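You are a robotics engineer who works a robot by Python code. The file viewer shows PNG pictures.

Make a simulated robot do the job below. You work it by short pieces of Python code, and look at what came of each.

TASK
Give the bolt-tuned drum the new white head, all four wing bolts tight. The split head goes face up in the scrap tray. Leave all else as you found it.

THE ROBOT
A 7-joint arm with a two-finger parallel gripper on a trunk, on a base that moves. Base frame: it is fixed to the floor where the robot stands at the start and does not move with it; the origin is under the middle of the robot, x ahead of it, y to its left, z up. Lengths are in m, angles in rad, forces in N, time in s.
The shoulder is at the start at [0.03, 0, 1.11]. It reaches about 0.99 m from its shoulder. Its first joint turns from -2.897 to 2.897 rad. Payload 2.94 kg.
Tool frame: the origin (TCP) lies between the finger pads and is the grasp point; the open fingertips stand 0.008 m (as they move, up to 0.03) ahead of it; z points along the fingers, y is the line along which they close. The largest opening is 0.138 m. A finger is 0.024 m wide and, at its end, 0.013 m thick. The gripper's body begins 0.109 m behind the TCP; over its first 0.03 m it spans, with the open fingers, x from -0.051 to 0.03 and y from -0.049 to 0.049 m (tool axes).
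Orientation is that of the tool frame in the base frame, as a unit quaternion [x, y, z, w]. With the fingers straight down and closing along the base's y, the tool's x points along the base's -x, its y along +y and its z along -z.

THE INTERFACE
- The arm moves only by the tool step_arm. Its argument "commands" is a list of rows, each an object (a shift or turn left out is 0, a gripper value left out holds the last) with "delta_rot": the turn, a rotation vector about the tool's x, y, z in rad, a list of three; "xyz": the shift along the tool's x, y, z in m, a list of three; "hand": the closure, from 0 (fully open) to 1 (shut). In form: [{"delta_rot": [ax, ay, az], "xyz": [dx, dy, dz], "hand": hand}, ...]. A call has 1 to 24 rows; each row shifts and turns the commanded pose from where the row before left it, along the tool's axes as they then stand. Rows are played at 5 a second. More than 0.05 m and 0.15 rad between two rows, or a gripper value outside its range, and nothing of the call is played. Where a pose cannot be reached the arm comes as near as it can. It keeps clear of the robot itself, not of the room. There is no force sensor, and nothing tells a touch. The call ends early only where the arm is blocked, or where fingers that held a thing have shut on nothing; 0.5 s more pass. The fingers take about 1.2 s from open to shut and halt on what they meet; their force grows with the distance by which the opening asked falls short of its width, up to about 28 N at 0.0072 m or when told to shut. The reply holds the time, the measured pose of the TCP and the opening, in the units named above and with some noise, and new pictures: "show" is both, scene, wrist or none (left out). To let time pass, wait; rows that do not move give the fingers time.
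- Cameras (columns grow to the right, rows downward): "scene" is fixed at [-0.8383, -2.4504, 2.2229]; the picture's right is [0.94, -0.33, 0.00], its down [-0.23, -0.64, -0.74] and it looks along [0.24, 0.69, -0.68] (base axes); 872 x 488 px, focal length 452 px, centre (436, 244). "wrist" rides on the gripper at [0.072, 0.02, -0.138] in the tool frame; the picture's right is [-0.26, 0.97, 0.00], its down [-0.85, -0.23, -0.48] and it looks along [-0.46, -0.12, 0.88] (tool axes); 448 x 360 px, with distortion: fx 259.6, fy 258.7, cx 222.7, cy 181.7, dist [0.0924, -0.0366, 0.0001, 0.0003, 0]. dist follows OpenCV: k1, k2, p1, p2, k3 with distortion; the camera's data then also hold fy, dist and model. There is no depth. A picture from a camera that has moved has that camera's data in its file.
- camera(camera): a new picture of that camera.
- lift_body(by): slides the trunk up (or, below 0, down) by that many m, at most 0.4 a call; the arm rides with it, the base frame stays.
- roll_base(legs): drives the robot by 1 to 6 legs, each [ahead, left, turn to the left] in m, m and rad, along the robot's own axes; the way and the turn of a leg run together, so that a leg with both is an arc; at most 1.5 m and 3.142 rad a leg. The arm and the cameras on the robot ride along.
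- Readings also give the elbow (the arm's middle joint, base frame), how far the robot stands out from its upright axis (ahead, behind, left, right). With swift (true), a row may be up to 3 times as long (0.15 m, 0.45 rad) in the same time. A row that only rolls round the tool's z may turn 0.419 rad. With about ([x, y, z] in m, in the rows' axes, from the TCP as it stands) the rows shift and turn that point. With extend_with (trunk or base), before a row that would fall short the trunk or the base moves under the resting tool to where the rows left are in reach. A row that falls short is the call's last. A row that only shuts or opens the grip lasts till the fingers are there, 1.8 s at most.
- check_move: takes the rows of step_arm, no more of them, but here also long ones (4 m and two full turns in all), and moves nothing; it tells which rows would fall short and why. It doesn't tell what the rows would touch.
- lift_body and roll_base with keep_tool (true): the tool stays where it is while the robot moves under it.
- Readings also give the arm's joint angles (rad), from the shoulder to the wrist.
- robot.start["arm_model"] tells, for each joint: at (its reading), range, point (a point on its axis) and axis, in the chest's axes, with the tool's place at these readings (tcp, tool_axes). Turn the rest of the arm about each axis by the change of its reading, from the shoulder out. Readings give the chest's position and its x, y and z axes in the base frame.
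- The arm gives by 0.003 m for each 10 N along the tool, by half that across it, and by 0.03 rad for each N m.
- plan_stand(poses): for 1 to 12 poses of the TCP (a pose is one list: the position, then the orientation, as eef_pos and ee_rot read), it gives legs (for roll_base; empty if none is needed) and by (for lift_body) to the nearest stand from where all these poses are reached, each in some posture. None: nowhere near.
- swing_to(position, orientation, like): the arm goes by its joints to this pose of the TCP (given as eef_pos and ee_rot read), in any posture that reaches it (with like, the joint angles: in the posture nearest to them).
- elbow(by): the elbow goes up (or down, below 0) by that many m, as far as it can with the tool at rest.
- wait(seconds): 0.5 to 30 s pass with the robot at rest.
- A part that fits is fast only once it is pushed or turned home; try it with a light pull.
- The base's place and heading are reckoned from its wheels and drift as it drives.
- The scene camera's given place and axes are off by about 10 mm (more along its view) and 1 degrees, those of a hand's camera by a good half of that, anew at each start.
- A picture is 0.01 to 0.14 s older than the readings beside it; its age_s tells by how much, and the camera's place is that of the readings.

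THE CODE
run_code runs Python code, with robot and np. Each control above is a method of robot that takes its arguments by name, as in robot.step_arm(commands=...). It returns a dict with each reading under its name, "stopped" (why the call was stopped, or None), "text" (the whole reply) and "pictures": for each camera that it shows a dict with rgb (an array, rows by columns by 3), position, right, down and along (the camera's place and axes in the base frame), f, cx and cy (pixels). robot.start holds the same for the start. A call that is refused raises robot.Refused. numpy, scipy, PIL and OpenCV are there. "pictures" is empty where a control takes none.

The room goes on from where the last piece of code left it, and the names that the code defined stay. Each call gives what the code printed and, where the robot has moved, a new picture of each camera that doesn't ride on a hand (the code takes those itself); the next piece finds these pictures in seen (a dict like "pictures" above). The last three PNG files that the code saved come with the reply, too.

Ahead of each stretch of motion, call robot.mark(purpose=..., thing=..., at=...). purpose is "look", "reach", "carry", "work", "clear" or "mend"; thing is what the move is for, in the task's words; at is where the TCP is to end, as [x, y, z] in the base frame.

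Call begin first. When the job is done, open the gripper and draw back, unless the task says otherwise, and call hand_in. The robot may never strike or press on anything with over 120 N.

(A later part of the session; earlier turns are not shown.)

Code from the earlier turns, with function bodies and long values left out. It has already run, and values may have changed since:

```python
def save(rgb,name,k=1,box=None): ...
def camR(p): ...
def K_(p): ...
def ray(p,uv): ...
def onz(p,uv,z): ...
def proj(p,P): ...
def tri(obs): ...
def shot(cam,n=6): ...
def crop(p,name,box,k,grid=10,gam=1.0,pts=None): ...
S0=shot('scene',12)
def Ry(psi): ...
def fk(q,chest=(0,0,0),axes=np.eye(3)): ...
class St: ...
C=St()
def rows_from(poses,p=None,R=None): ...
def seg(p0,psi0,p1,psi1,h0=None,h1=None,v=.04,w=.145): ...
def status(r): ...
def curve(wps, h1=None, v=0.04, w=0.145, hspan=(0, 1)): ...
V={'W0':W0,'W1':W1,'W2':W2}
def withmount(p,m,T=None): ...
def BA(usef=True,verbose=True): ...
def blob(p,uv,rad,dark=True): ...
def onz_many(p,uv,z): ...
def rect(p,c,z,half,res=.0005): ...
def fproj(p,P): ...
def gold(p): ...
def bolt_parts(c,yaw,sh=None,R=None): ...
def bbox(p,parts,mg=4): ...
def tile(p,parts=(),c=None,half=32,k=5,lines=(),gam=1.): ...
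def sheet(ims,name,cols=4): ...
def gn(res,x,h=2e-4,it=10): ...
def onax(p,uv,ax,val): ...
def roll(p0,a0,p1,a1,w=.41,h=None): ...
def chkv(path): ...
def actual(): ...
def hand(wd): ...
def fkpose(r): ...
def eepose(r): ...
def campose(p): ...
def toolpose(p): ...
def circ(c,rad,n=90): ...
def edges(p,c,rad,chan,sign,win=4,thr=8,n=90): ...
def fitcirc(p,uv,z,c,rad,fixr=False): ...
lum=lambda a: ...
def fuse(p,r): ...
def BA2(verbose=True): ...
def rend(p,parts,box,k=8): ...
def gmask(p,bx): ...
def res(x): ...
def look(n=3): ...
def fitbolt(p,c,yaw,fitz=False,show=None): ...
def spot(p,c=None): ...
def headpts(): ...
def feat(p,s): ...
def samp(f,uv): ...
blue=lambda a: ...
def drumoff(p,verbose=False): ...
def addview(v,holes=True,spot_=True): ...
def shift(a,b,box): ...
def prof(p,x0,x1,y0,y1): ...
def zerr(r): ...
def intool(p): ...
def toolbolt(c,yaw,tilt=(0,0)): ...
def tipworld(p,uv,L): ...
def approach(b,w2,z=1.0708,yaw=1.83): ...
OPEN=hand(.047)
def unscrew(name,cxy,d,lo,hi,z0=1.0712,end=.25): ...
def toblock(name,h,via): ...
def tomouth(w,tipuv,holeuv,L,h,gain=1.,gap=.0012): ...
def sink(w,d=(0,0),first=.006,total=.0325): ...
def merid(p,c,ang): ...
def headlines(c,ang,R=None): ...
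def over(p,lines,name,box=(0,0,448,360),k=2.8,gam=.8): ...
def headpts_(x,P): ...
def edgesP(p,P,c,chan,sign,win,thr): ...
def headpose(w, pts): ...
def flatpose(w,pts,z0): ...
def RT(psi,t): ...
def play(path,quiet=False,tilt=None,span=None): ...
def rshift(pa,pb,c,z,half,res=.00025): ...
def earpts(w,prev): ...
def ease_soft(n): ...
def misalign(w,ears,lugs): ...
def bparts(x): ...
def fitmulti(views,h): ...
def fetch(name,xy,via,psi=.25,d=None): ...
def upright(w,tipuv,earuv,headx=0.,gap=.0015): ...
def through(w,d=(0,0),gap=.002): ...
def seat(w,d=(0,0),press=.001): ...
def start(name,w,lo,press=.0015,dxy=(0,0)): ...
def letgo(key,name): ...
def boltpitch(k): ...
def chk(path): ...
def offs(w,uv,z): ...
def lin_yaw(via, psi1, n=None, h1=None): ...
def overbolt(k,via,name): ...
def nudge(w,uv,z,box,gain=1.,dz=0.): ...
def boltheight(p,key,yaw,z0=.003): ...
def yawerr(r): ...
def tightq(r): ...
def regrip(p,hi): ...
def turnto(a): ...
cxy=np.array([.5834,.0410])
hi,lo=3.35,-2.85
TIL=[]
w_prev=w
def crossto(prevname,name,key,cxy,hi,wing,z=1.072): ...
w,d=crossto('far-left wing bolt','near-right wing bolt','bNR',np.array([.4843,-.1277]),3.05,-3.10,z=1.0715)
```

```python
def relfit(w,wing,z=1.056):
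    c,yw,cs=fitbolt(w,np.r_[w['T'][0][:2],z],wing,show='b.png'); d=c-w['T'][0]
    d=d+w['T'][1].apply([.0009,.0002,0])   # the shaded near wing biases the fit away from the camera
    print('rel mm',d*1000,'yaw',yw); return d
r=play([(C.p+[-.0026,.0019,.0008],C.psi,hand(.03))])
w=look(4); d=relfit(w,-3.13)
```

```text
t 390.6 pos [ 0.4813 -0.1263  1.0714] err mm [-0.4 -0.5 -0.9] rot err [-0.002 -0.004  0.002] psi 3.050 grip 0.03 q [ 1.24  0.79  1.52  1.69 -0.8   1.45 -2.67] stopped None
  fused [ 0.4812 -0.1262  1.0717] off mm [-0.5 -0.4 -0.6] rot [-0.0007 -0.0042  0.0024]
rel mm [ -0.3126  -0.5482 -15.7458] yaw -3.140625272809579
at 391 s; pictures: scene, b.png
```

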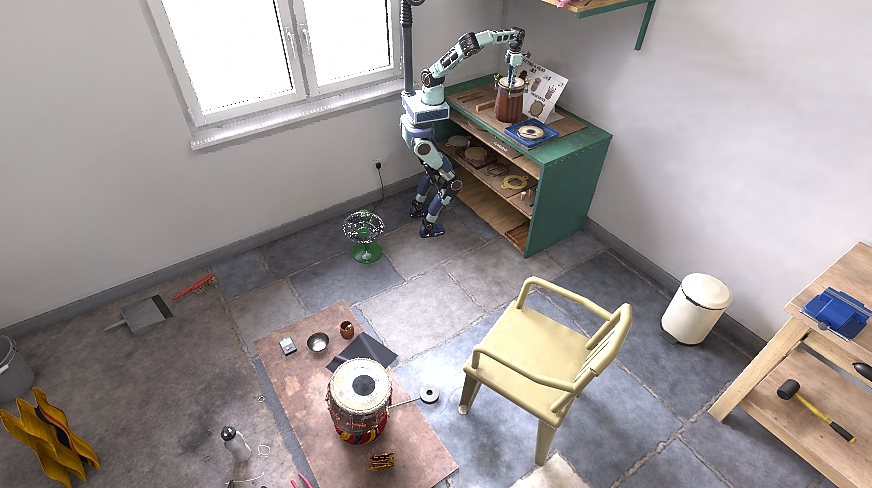

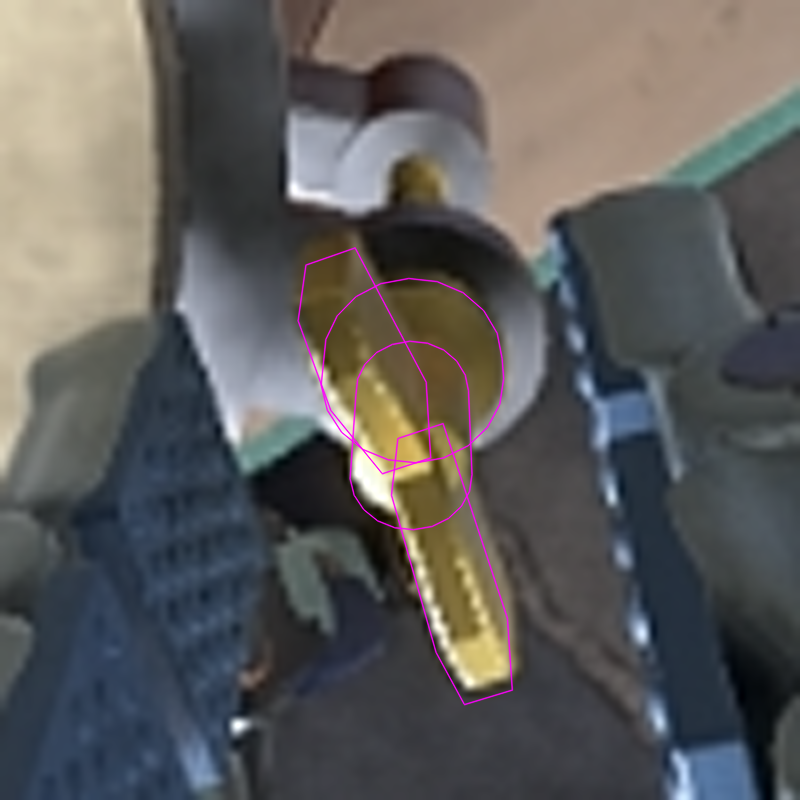

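```python
def tighten(name,cxy,z,hi,lo,psi0,full=3):
    robot.mark(purpose='work',thing=name,at=[cxy[0],cxy[1],z-.0035])
    p=np.r_[cxy,z]; TIL=[]
    r=play([(p,C.psi,None),(p,C.psi,1.)],quiet=True)
    for k in range(full+1):
        if k: r=regrip(np.r_[cxy,z-.001*k],hi)
        if r['stopped']: return r
        for a in ([lo] if k<full else [psi0-.05]+list(np.arange(psi0-.42,lo,-.2))):
            r=turnto(float(a))
            if tightq(r): break
        if tightq(r): break
    w=look(4); print('stroke',k,'psi',C.psi,drumoff(w))
    sheet([tile(w,c=w['T'][0]-[0,0,.03],half=45,k=7)],'a.png',1)
    return r
r=tighten('near-right wing bolt',C.p[:2]+[-.0002,-.0005],1.0723,3.05,-3.15,.25)
```

```text
t 395.5 pos [ 0.481  -0.1261  1.0699] err mm [-0.5  0.2 -1.4] rot err [-0.002  0.    -0.004] psi -3.150 grip 0.0097 q [ 0.53  0.29  0.31  1.69 -0.1   1.18  2.96] stopped None
   yawerr -0.0025 zerr -1.0
t 404.9 pos [ 0.4808 -0.1262  1.0696] err mm [-0.7  0.1 -0.7] rot err [-0.002  0.    -0.006] psi -3.150 grip 0.0097 q [ 0.52  0.29  0.3   1.69 -0.1   1.17  2.96] stopped None
   yawerr -0.0066 zerr -1.1
t 414.5 pos [ 0.481  -0.1267  1.0674] err mm [-0.5 -0.4 -1.9] rot err [-0.002 -0.002 -0.004] psi -3.150 grip 0.0097 q [ 0.5   0.29  0.28  1.7  -0.09  1.16  2.96] stopped None
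   yawerr -0.0034 zerr -1.8
t 422.4 pos [ 0.4798 -0.1258  1.0663] err mm [-1.7  0.5 -2.5] rot err [-0.002  0.002 -0.006] psi 0.200 grip 0.0097 q [ 0.95  0.39  0.86  1.7  -0.32  1.2  -0.2 ] stopped None
   yawerr -0.0048 zerr -2.3
t 423.0 pos [ 0.4803 -0.1256  1.0666] err mm [-1.2  0.7 -2.2] rot err [-0.002  0.     0.02 ] psi -0.170 grip 0.0127 q [ 0.89  0.37  0.78  1.7  -0.28  1.19  0.11] stopped None
   yawerr 0.0209 zerr -2.0
  fused [ 0.48   -0.1266  1.0671] off mm [-1.5 -0.3 -1.7] rot [-0.002   0.0007  0.0209]
stroke 3 psi -0.16999999999999998 [array([ -3.1,  -1.8, 177. ]), array([-3.5, -1.8, 79. ])]
at 423 s; pictures: scene, a.png
```

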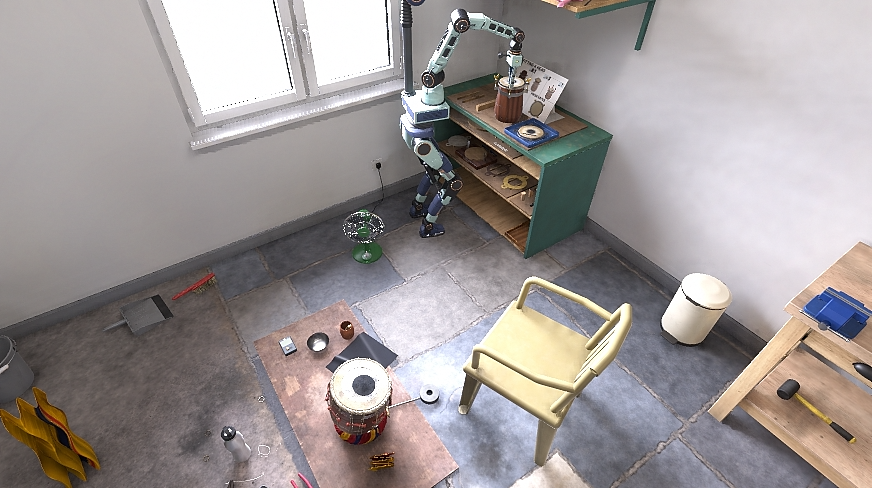

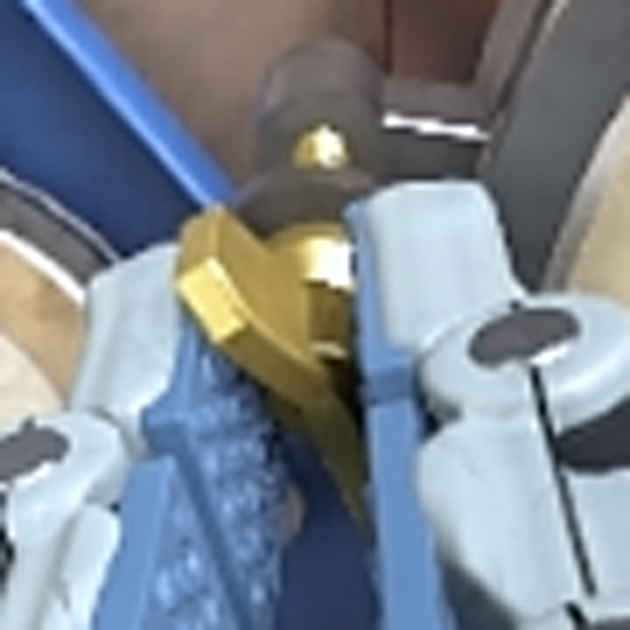

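```python
def crossto(prevname,name,cxy,hi,wing,z=1.0735):
    robot.mark(purpose='clear',thing=prevname,at=list(C.p+[0,0,.035]))
    r=play([(C.p,C.psi,hand(.035))],quiet=True)
    w=look(6); V['done'+prevname]=w
    robot.mark(purpose='reach',thing=name,at=[cxy[0],cxy[1],z])
    p=np.r_[cxy,z+.025]; a0=C.psi
    pa=curve([(C.p+[0,0,.026],a0+.1),((C.p+p)/2+[0,0,.022],a0+.6),(p,a0+1.1)],v=.03,w=.149)
    pa+=roll(p,pa[-1][1],p,hi)
    chk(pa); print(len(pa)); r=play(pa)
    w=look(4); d=relfit(w,wing)
    if np.abs(d[:2]).max()>.006: return w,d
    r=play(seg(C.p,C.psi,C.p+d+[0,0,.017],C.psi,v=.012))
    w=look(4); d=relfit(w,wing); print(drumoff(w))
    return w,d
w,d=crossto('near-right wing bolt','near-left wing bolt',np.array([.4490,.0067]),3.3,-2.89)
```

```text
fused [ 0.4807 -0.1269  1.0674] off mm [-0.8 -0.6 -1.4] rot [-0.0016 -0.0003 -0.0034]
every row is in reach
18
t 427.6 pos [0.4499 0.0069 1.0961] err mm [ 0.9  0.2 -2.4] rot err [-0.002 -0.006 -0.002] psi 3.300 grip 0.0352 q [ 1.13  0.69  1.65  1.82 -0.7   1.43 -2.64] stopped None
  fused [0.4492 0.0062 1.0962] off mm [ 0.2 -0.5 -2.3] rot [-0.0008 -0.0054 -0.0006]
rel mm [  1.1556   2.5038 -40.2383] yaw -2.9553929752109265
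t 428.5 pos [0.4507 0.0101 1.074 ] err mm [ 0.5  0.9 -1.3] rot err [-0.004 -0.002 -0.004] psi 3.300 grip 0.0352 q [ 1.1   0.7   1.61  1.85 -0.72  1.38 -2.62] stopped None
  fused [0.4501 0.0094 1.0734] off mm [-0.   0.2 -1.9] rot [-0.0036 -0.0021 -0.0032]
rel mm [ -0.3302  -1.2654 -17.3695] yaw -2.944185842416103
[array([-2.5, -0.7, 75. ]), array([-2.6, -0.9, 88. ])]
at 428 s; pictures: scene, b.png
```

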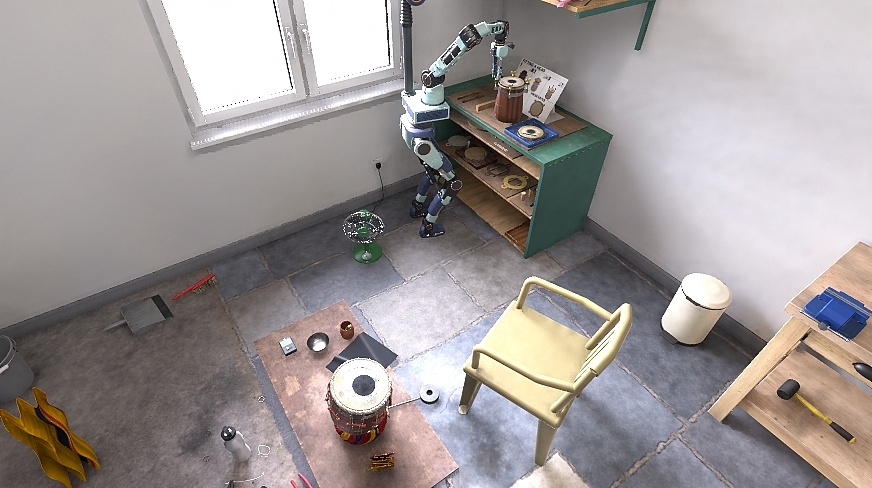

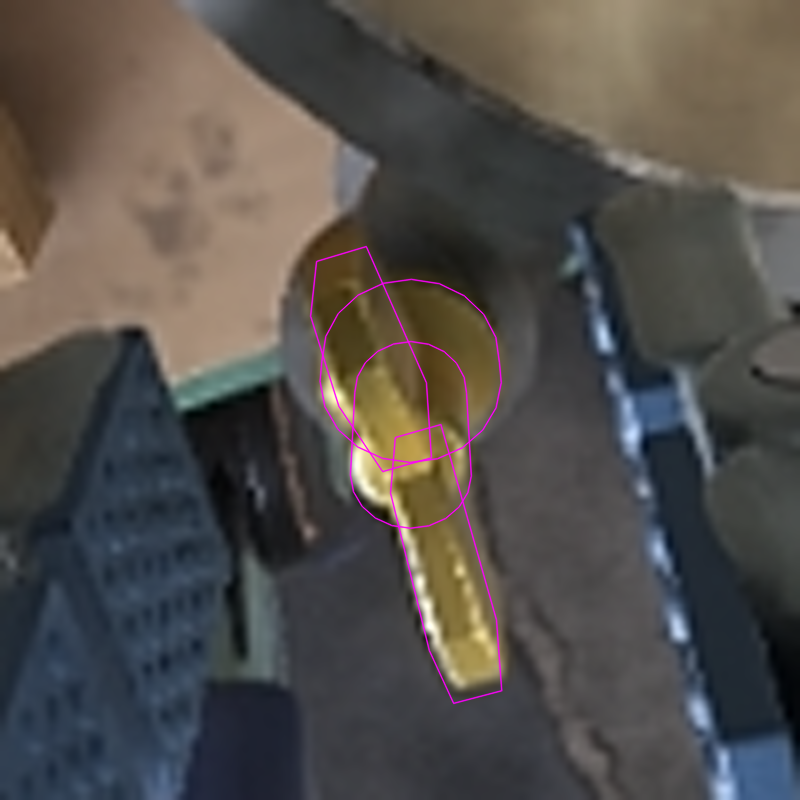

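```python
r=tighten('near-left wing bolt', C.p[:2]+[-.0002,-.0012], 1.0745, 3.3, -2.9, .25)
print(r['text'])
```

```text
t 433.4 pos [0.4512 0.0077 1.0706] err mm [ 1.2 -0.3 -2.9] rot err [ 0.002 -0.002 -0.005] psi -2.900 grip 0.0092 q [ 0.39  0.17  0.46  1.86 -0.08  1.13  3.  ] stopped None
   yawerr -0.0057 zerr -2.6
t 443.0 pos [0.45   0.0084 1.0695] err mm [ 0.   0.4 -3. ] rot err [ 0.002  0.    -0.001] psi -2.900 grip 0.0096 q [ 0.41  0.17  0.48  1.86 -0.09  1.13  3.  ] stopped None
   yawerr -0.0013 zerr -2.5
t 452.6 pos [0.4487 0.0087 1.069 ] err mm [-1.3  0.7 -2.5] rot err [-0.002 -0.    -0.005] psi -2.900 grip 0.0096 q [ 0.37  0.17  0.44  1.86 -0.08  1.13  3.  ] stopped None
   yawerr -0.0047 zerr -3.0
t 460.8 pos [0.4507 0.0084 1.0675] err mm [ 0.7  0.4 -3.5] rot err [ 0.     0.    -0.002] psi 0.200 grip 0.0096 q [ 0.72  0.22  0.85  1.86 -0.18  1.14 -0.01] stopped None
   yawerr -0.0023 zerr -3.5
t 461.3 pos [0.4508 0.0084 1.0677] err mm [ 0.8  0.4 -3.2] rot err [-0.    -0.002  0.024] psi -0.170 grip 0.0115 q [ 0.67  0.21  0.78  1.86 -0.16  1.13  0.32] stopped None
   yawerr 0.0238 zerr -3.3
  fused [0.45   0.008  1.0679] off mm [-0. -0. -3.] rot [-0.001  -0.0024  0.0246]
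stroke 3 psi -0.16999999999999998 [array([ -3.3,  -1.2, 126. ]), array([-3.5, -0.9, 71. ])]
time_s: 461.3
eef_pos: [0.4508, 0.0084, 1.0677]
ee_rot: [0.073, 0.997, 0.0, 0.001]
grip_width: 0.0115
joint angles: [0.667, 0.209, 0.78, 1.862, -0.164, 1.133, 0.318]
elbow: [0.1209, -0.0423, 1.4561]
joints allow a turn about the tool's z of: [2.793, -4.189]
trunk travel left (down, up): [-0.33, 0.123]
robot x, y, heading: [0.0024, 0.0024, -0.004]
stands out: [0.503, 0.283, 0.283, 0.283]
chest position: [-0.0009, -0.0015, 1.1097]
chest axes: [[1.0, 0.0, 0.0], [0.0, 1.0, 0.0001], [0.0, -0.0001, 1.0]]
at 461 s; pictures: scene, a.png
```

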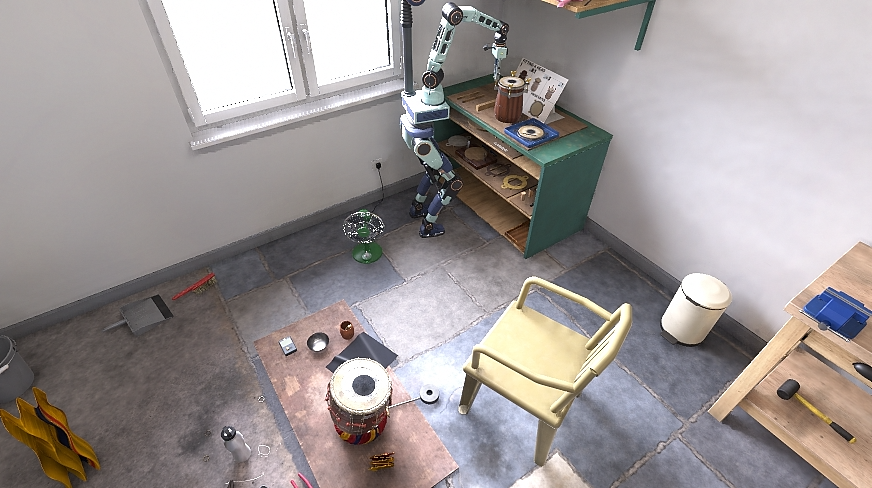

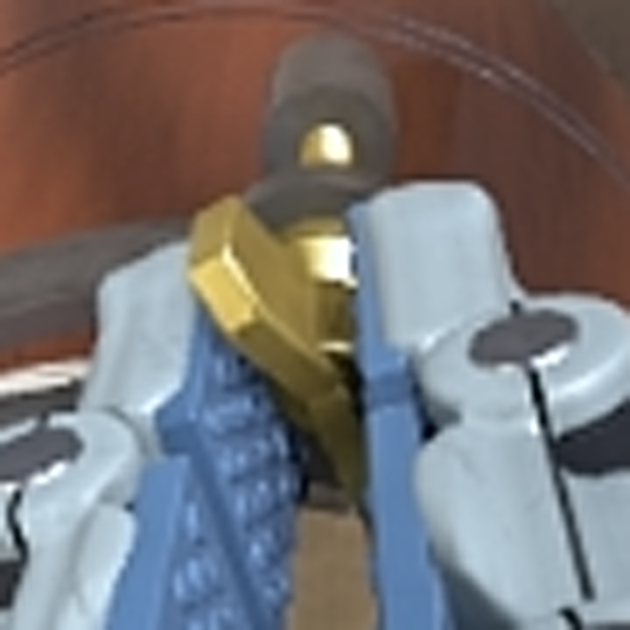

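```python
w,d=crossto('near-left wing bolt','far-right wing bolt',np.array([.615,-.095]),3.1,-3.07)
print(C.p,C.psi,d)
sheet([tile(w,c=w['T'][0]-[0,0,.03],half=60,k=6)],'a.png',1)
```

```text
fused [0.4502 0.0079 1.0676] off mm [ 0.2 -0.1 -3.3] rot [-0.0007 -0.0028 -0.0009]
every row is in reach
18
t 466.1 pos [ 0.6154 -0.0956  1.0972] err mm [ 0.4 -0.6 -1.3] rot err [-0.004 -0.004 -0.002] psi 3.100 grip 0.0349 q [ 0.7   0.9   1.23  1.07 -0.84  1.63 -2.83] stopped None
  fused [ 0.6151 -0.0954  1.0973] off mm [ 0.1 -0.4 -1.2] rot [-0.0041 -0.0042 -0.0022]
rel mm [  0.6521  -0.3172 -41.3151] yaw -3.1013794570796724
t 467.2 pos [ 0.6143 -0.0958  1.0728] err mm [-1.4 -0.5 -1.4] rot err [-0.008 -0.004 -0.006] psi 3.100 grip 0.0349 q [ 0.72  0.92  1.21  1.13 -0.84  1.57 -2.81] stopped None
  fused [ 0.6151 -0.0961  1.0723] off mm [-0.6 -0.8 -1.9] rot [-0.0056 -0.0039 -0.0062]
rel mm [  0.5536   0.6138 -16.3255] yaw -3.100244175626628
[array([ -0.8,  -1. , 138. ]), array([-0.9, -0.9, 85. ])]
[ 0.6157 -0.0953  1.0742] 3.1 [ 0.0006  0.0006 -0.0163]
at 467 s; pictures: scene, b.png, a.png
```

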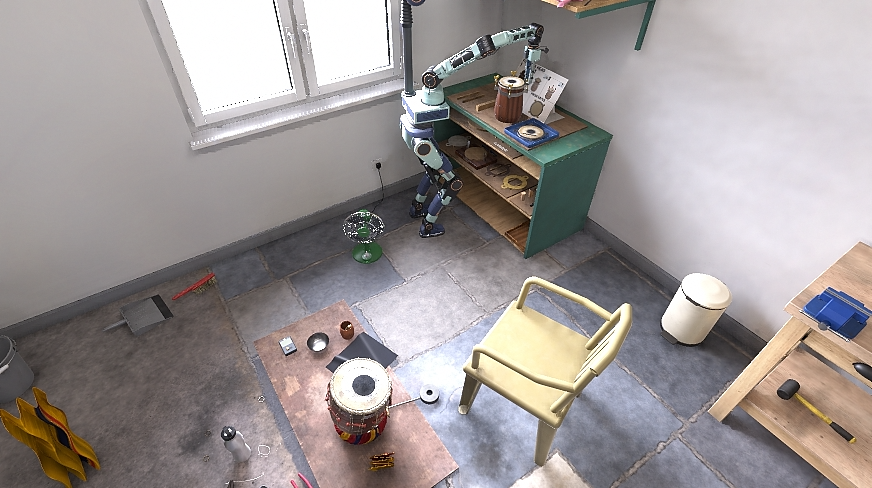

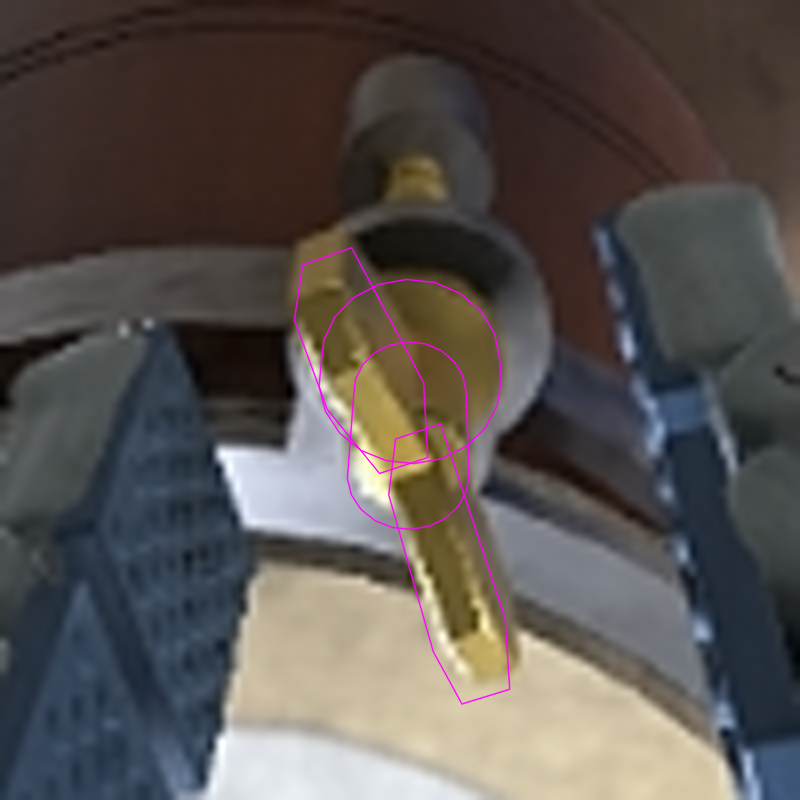

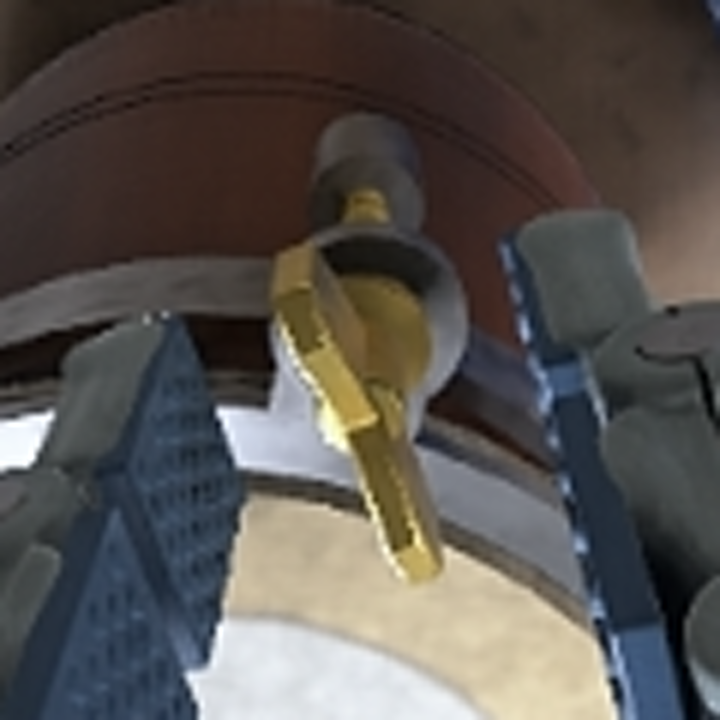

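```python
r=tighten('far-right wing bolt',np.array([.616,-.0952]),1.0742,3.1,-3.05,1.5)
print(r['text'])
```

```text
t 471.8 pos [ 0.6156 -0.0961  1.0702] err mm [-0.4 -0.9 -3. ] rot err [-0.004 -0.002 -0.01 ] psi -3.050 grip 0.0097 q [ 0.2   0.64  0.07  1.13 -0.05  1.37  2.92] stopped None
   yawerr -0.0082 zerr -2.5
t 481.0 pos [ 0.6156 -0.0963  1.0677] err mm [-0.4 -1.1 -4.5] rot err [-0.002  0.002 -0.004] psi -3.050 grip 0.0097 q [ 0.2   0.65  0.07  1.13 -0.04  1.37  2.92] stopped None
   yawerr -0.0020 zerr -4.6
t 490.1 pos [ 0.6156 -0.0963  1.067 ] err mm [-0.4 -1.1 -4.2] rot err [-0.002  0.002  0.   ] psi -3.050 grip 0.0097 q [ 0.19  0.65  0.06  1.13 -0.04  1.37  2.91] stopped None
   yawerr -0.0003 zerr -3.2
t 497.1 pos [ 0.6151 -0.0961  1.067 ] err mm [-0.9 -0.9 -3.9] rot err [ 0.     0.    -0.001] psi 1.450 grip 0.0097 q [ 0.64  0.81  0.93  1.13 -0.62  1.48 -1.27] stopped None
   yawerr -0.0004 zerr -3.8
t 497.6 pos [ 0.6152 -0.0958  1.0672] err mm [-0.8 -0.6 -3.7] rot err [ 0.001 -0.002  0.028] psi 1.080 grip 0.0117 q [ 0.62  0.79  0.88  1.13 -0.59  1.46 -0.94] stopped None
   yawerr 0.0285 zerr -3.4
  fused [ 0.6159 -0.0955  1.0675] off mm [-0.1 -0.3 -3.4] rot [ 0.0003 -0.0017  0.0286]
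stroke 3 psi 1.08 [array([ -0.8,  -1.4, 183. ]), array([ -1. ,  -1.6, 123. ])]
time_s: 497.6
eef_pos: [0.6152, -0.0958, 1.0672]
ee_rot: [-0.526, 0.85, 0.0, 0.001]
grip_width: 0.0117
joint angles: [0.616, 0.789, 0.885, 1.133, -0.586, 1.461, -0.942]
elbow: [0.2677, -0.1327, 1.3497]
joints allow a turn about the tool's z of: [4.363, -2.269]
trunk travel left (down, up): [-0.33, 0.123]
robot x, y, heading: [0.0024, 0.0024, -0.004]
stands out: [0.672, 0.283, 0.283, 0.283]
chest position: [0.0007, 0.0005, 1.1111]
chest axes: [[1.0, 0.0001, 0.0], [-0.0001, 1.0, 0.0001], [0.0, -0.0001, 1.0]]
at 498 s; pictures: scene, a.png
```

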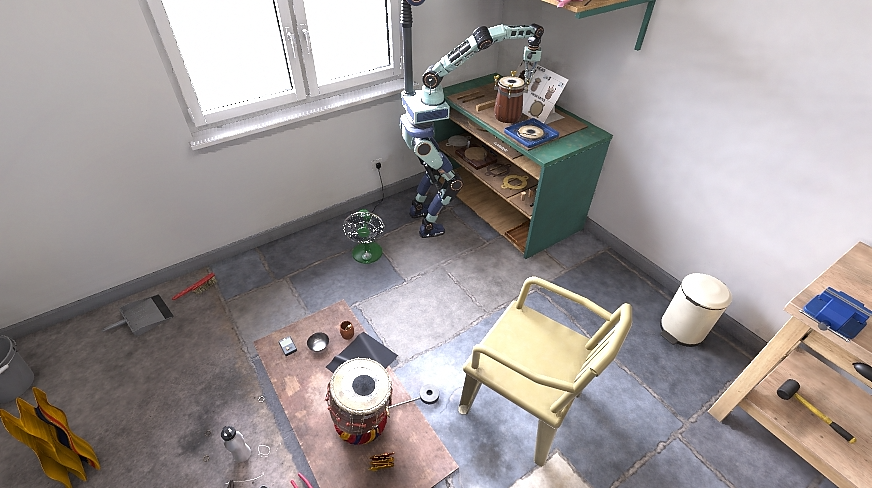

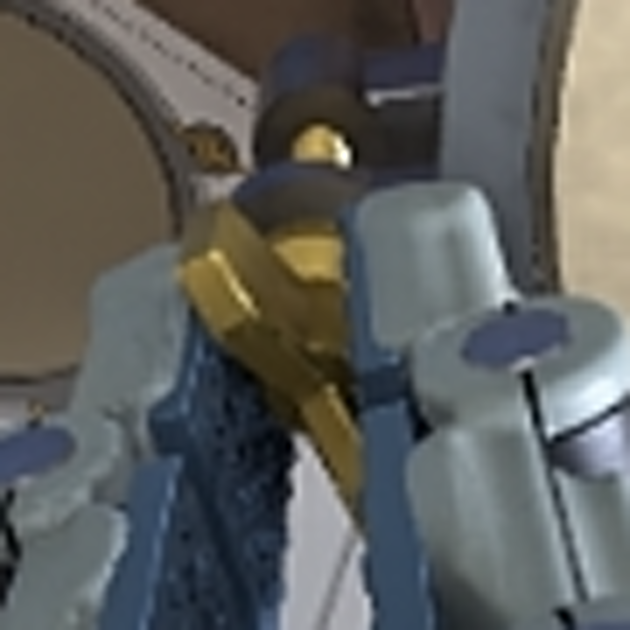

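```python
END=np.array([.44,-.08,1.23])
robot.mark(purpose='clear',thing='far-right wing bolt',at=list(END))
r=play([(C.p,C.psi,hand(.035))],quiet=True)
w=look(6); V['donefar-right wing bolt']=w
a0=C.psi
pa=curve([(C.p+[0,0,.03],a0),(C.p+[-.03,.003,.09],a0-.25),(END,0.1)],v=.035,w=.149,h1=hand(.08))
chk(pa); print(len(pa))
for q in pa: print(np.round(q[0],3),round(q[1],2),q[2])
```

```text
fused [ 0.6155 -0.0953  1.0671] off mm [-0.5 -0.1 -3.8] rot [-0.0004  0.0001  0.0024]
every row is in reach
10
[ 0.616 -0.095  1.082] 1.08 0.7332850591358918
[ 0.616 -0.095  1.106] 1.08 0.7043205406710114
[ 0.603 -0.094  1.138] 0.97 0.6640920428031217
[ 0.585 -0.092  1.162] 0.82 0.6238635449352321
[ 0.563 -0.09   1.182] 0.68 0.5836350470673425
[ 0.536 -0.088  1.201] 0.54 0.5434065491994529
[ 0.507 -0.085  1.215] 0.39 0.5031780513315632
[ 0.475 -0.083  1.225] 0.25 0.4629495534636736
[ 0.451 -0.081  1.229] 0.15 0.4339850349987931
[ 0.44 -0.08  1.23] 0.1 0.42070963070238954
at 498 s; pictures: scene
```

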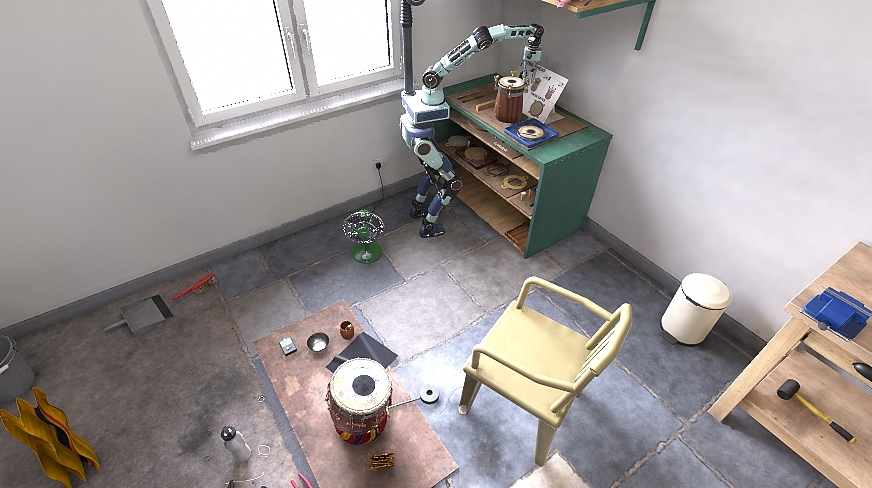

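```python
ks=[k for k in V if str(k).startswith('done')]
print(ks)
sheet([tile(V[k],c=V[k]['T'][0]-[0,0,.03],half=50,k=5) for k in ks],'a.png',2)
```

```text
['donefar-left wing bolt', 'donenear-right wing bolt', 'donenear-left wing bolt', 'donefar-right wing bolt']
at 498 s; pictures: a.png
```

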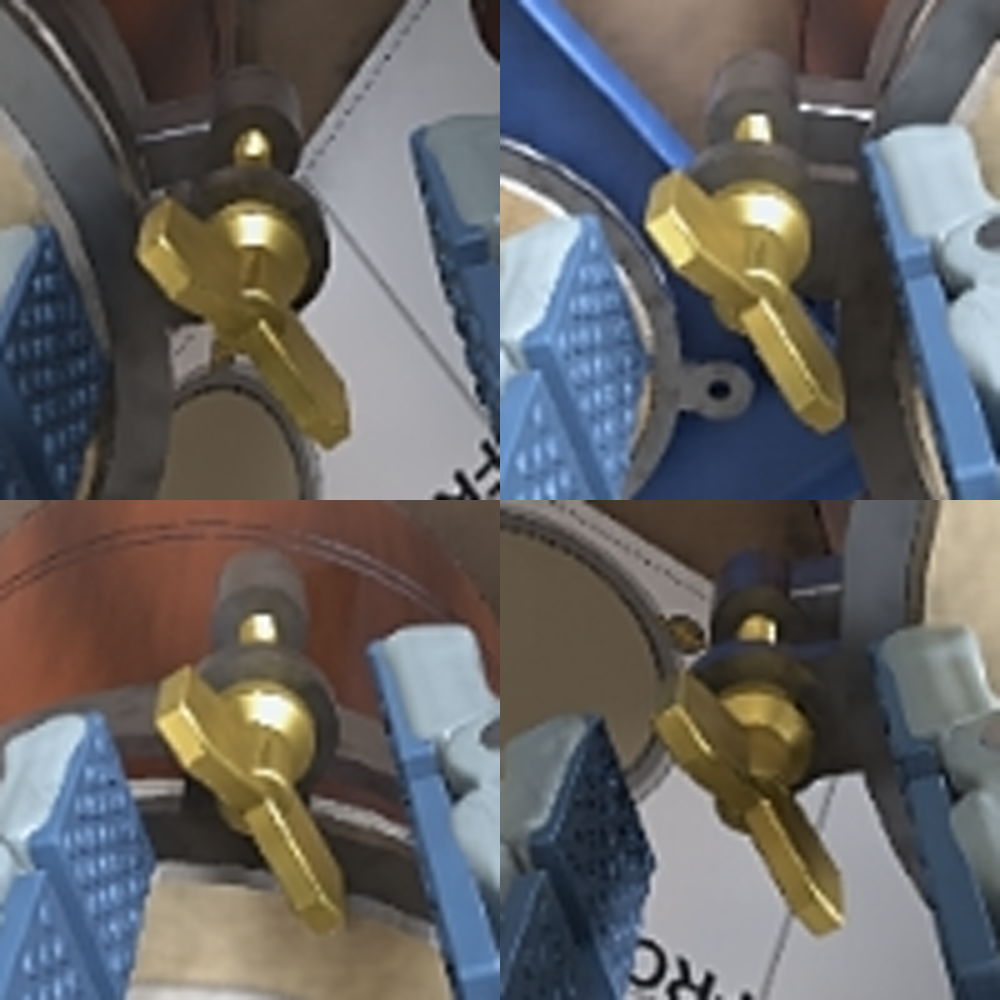

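```python
r=play(pa)
w=look(6)
from PIL import Image
im=Image.fromarray(np.clip(w['rgb'],0,255).astype(np.uint8)); im.resize((im.width*2,im.height*2),Image.LANCZOS).save('a.png')
s=shot('scene',8)
def cr(p,box=(430,40,610,200),k=4):
    im=Image.fromarray(np.clip(p['rgb'],0,255).astype(np.uint8)).crop(box); return np.array(im.resize((im.width*k,im.height*k),Image.LANCZOS))
Image.fromarray(np.hstack([cr(S0),cr(s)])).save('b.png')
df=np.abs(np.asarray(s['rgb'],float)-np.asarray(S0['rgb'],float)).max(2)
Image.fromarray(np.clip(df*3,0,255).astype(np.uint8)).save('c.png')
```

```text
t 501.0 pos [ 0.4375 -0.0808  1.2276] err mm [-2.5 -0.8 -2.4] rot err [ 0.002 -0.004 -0.002] psi 0.100 grip 0.0811 q [ 0.92  0.12  0.82  1.48 -0.09  1.57 -0.21] stopped None
  fused [ 0.438  -0.0799  1.2276] off mm [-2.   0.1 -2.4] rot [ 0.0014 -0.0028 -0.0006]
at 501 s; pictures: scene, a.png, b.png, c.png
```

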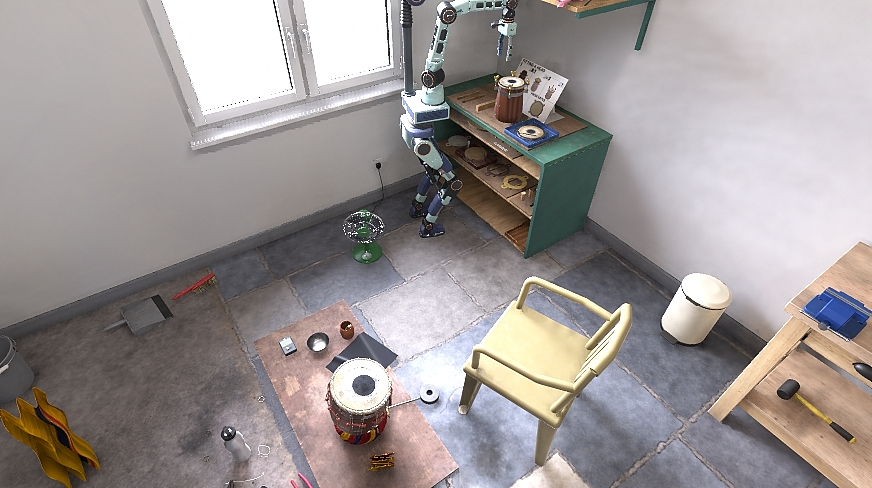

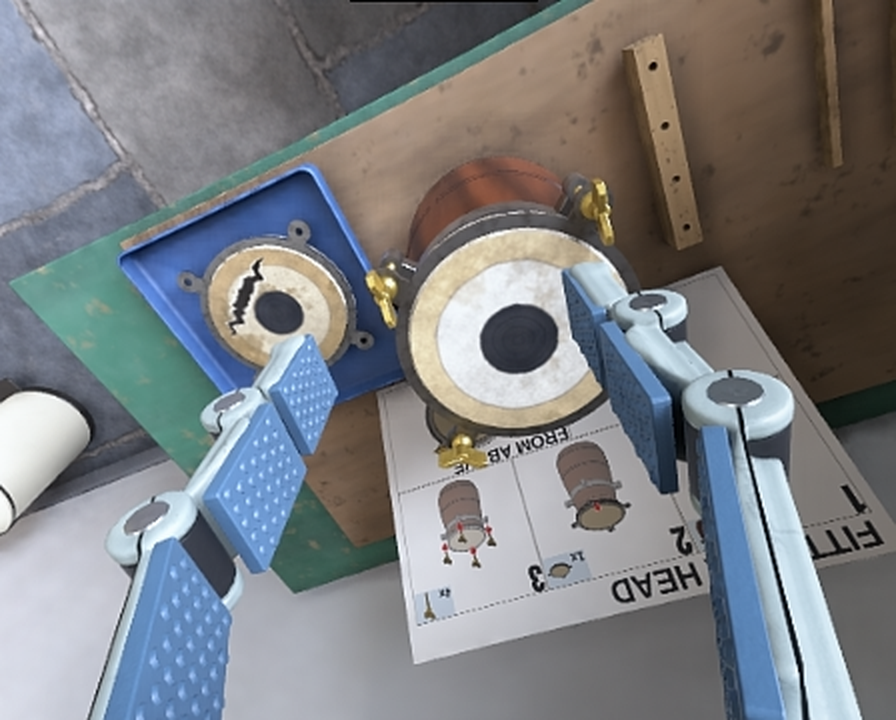

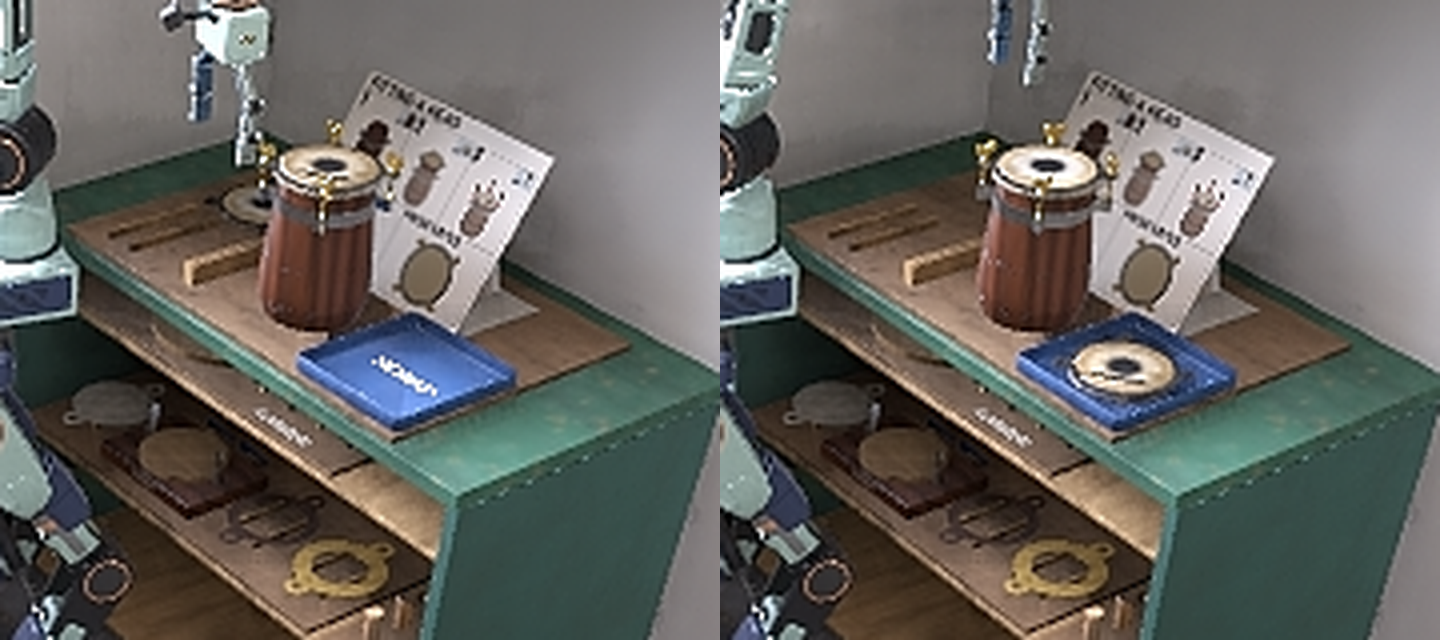

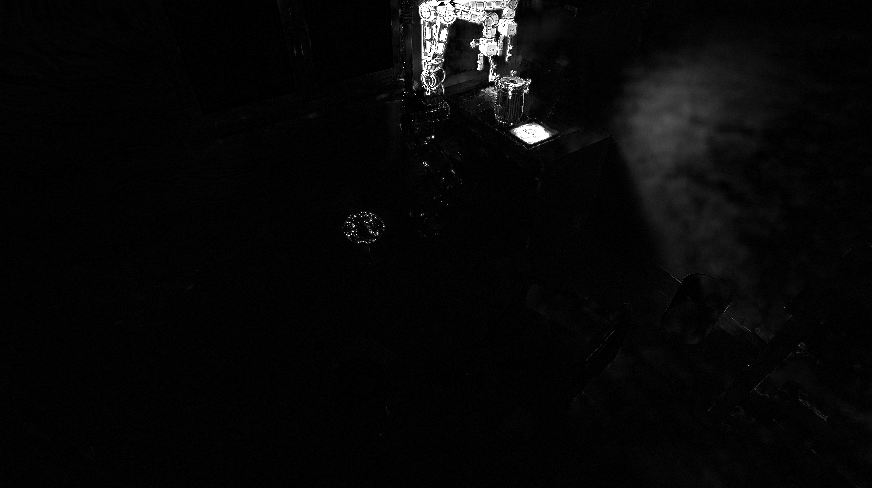

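Request:
hand_in()

```text
Handed in.
```

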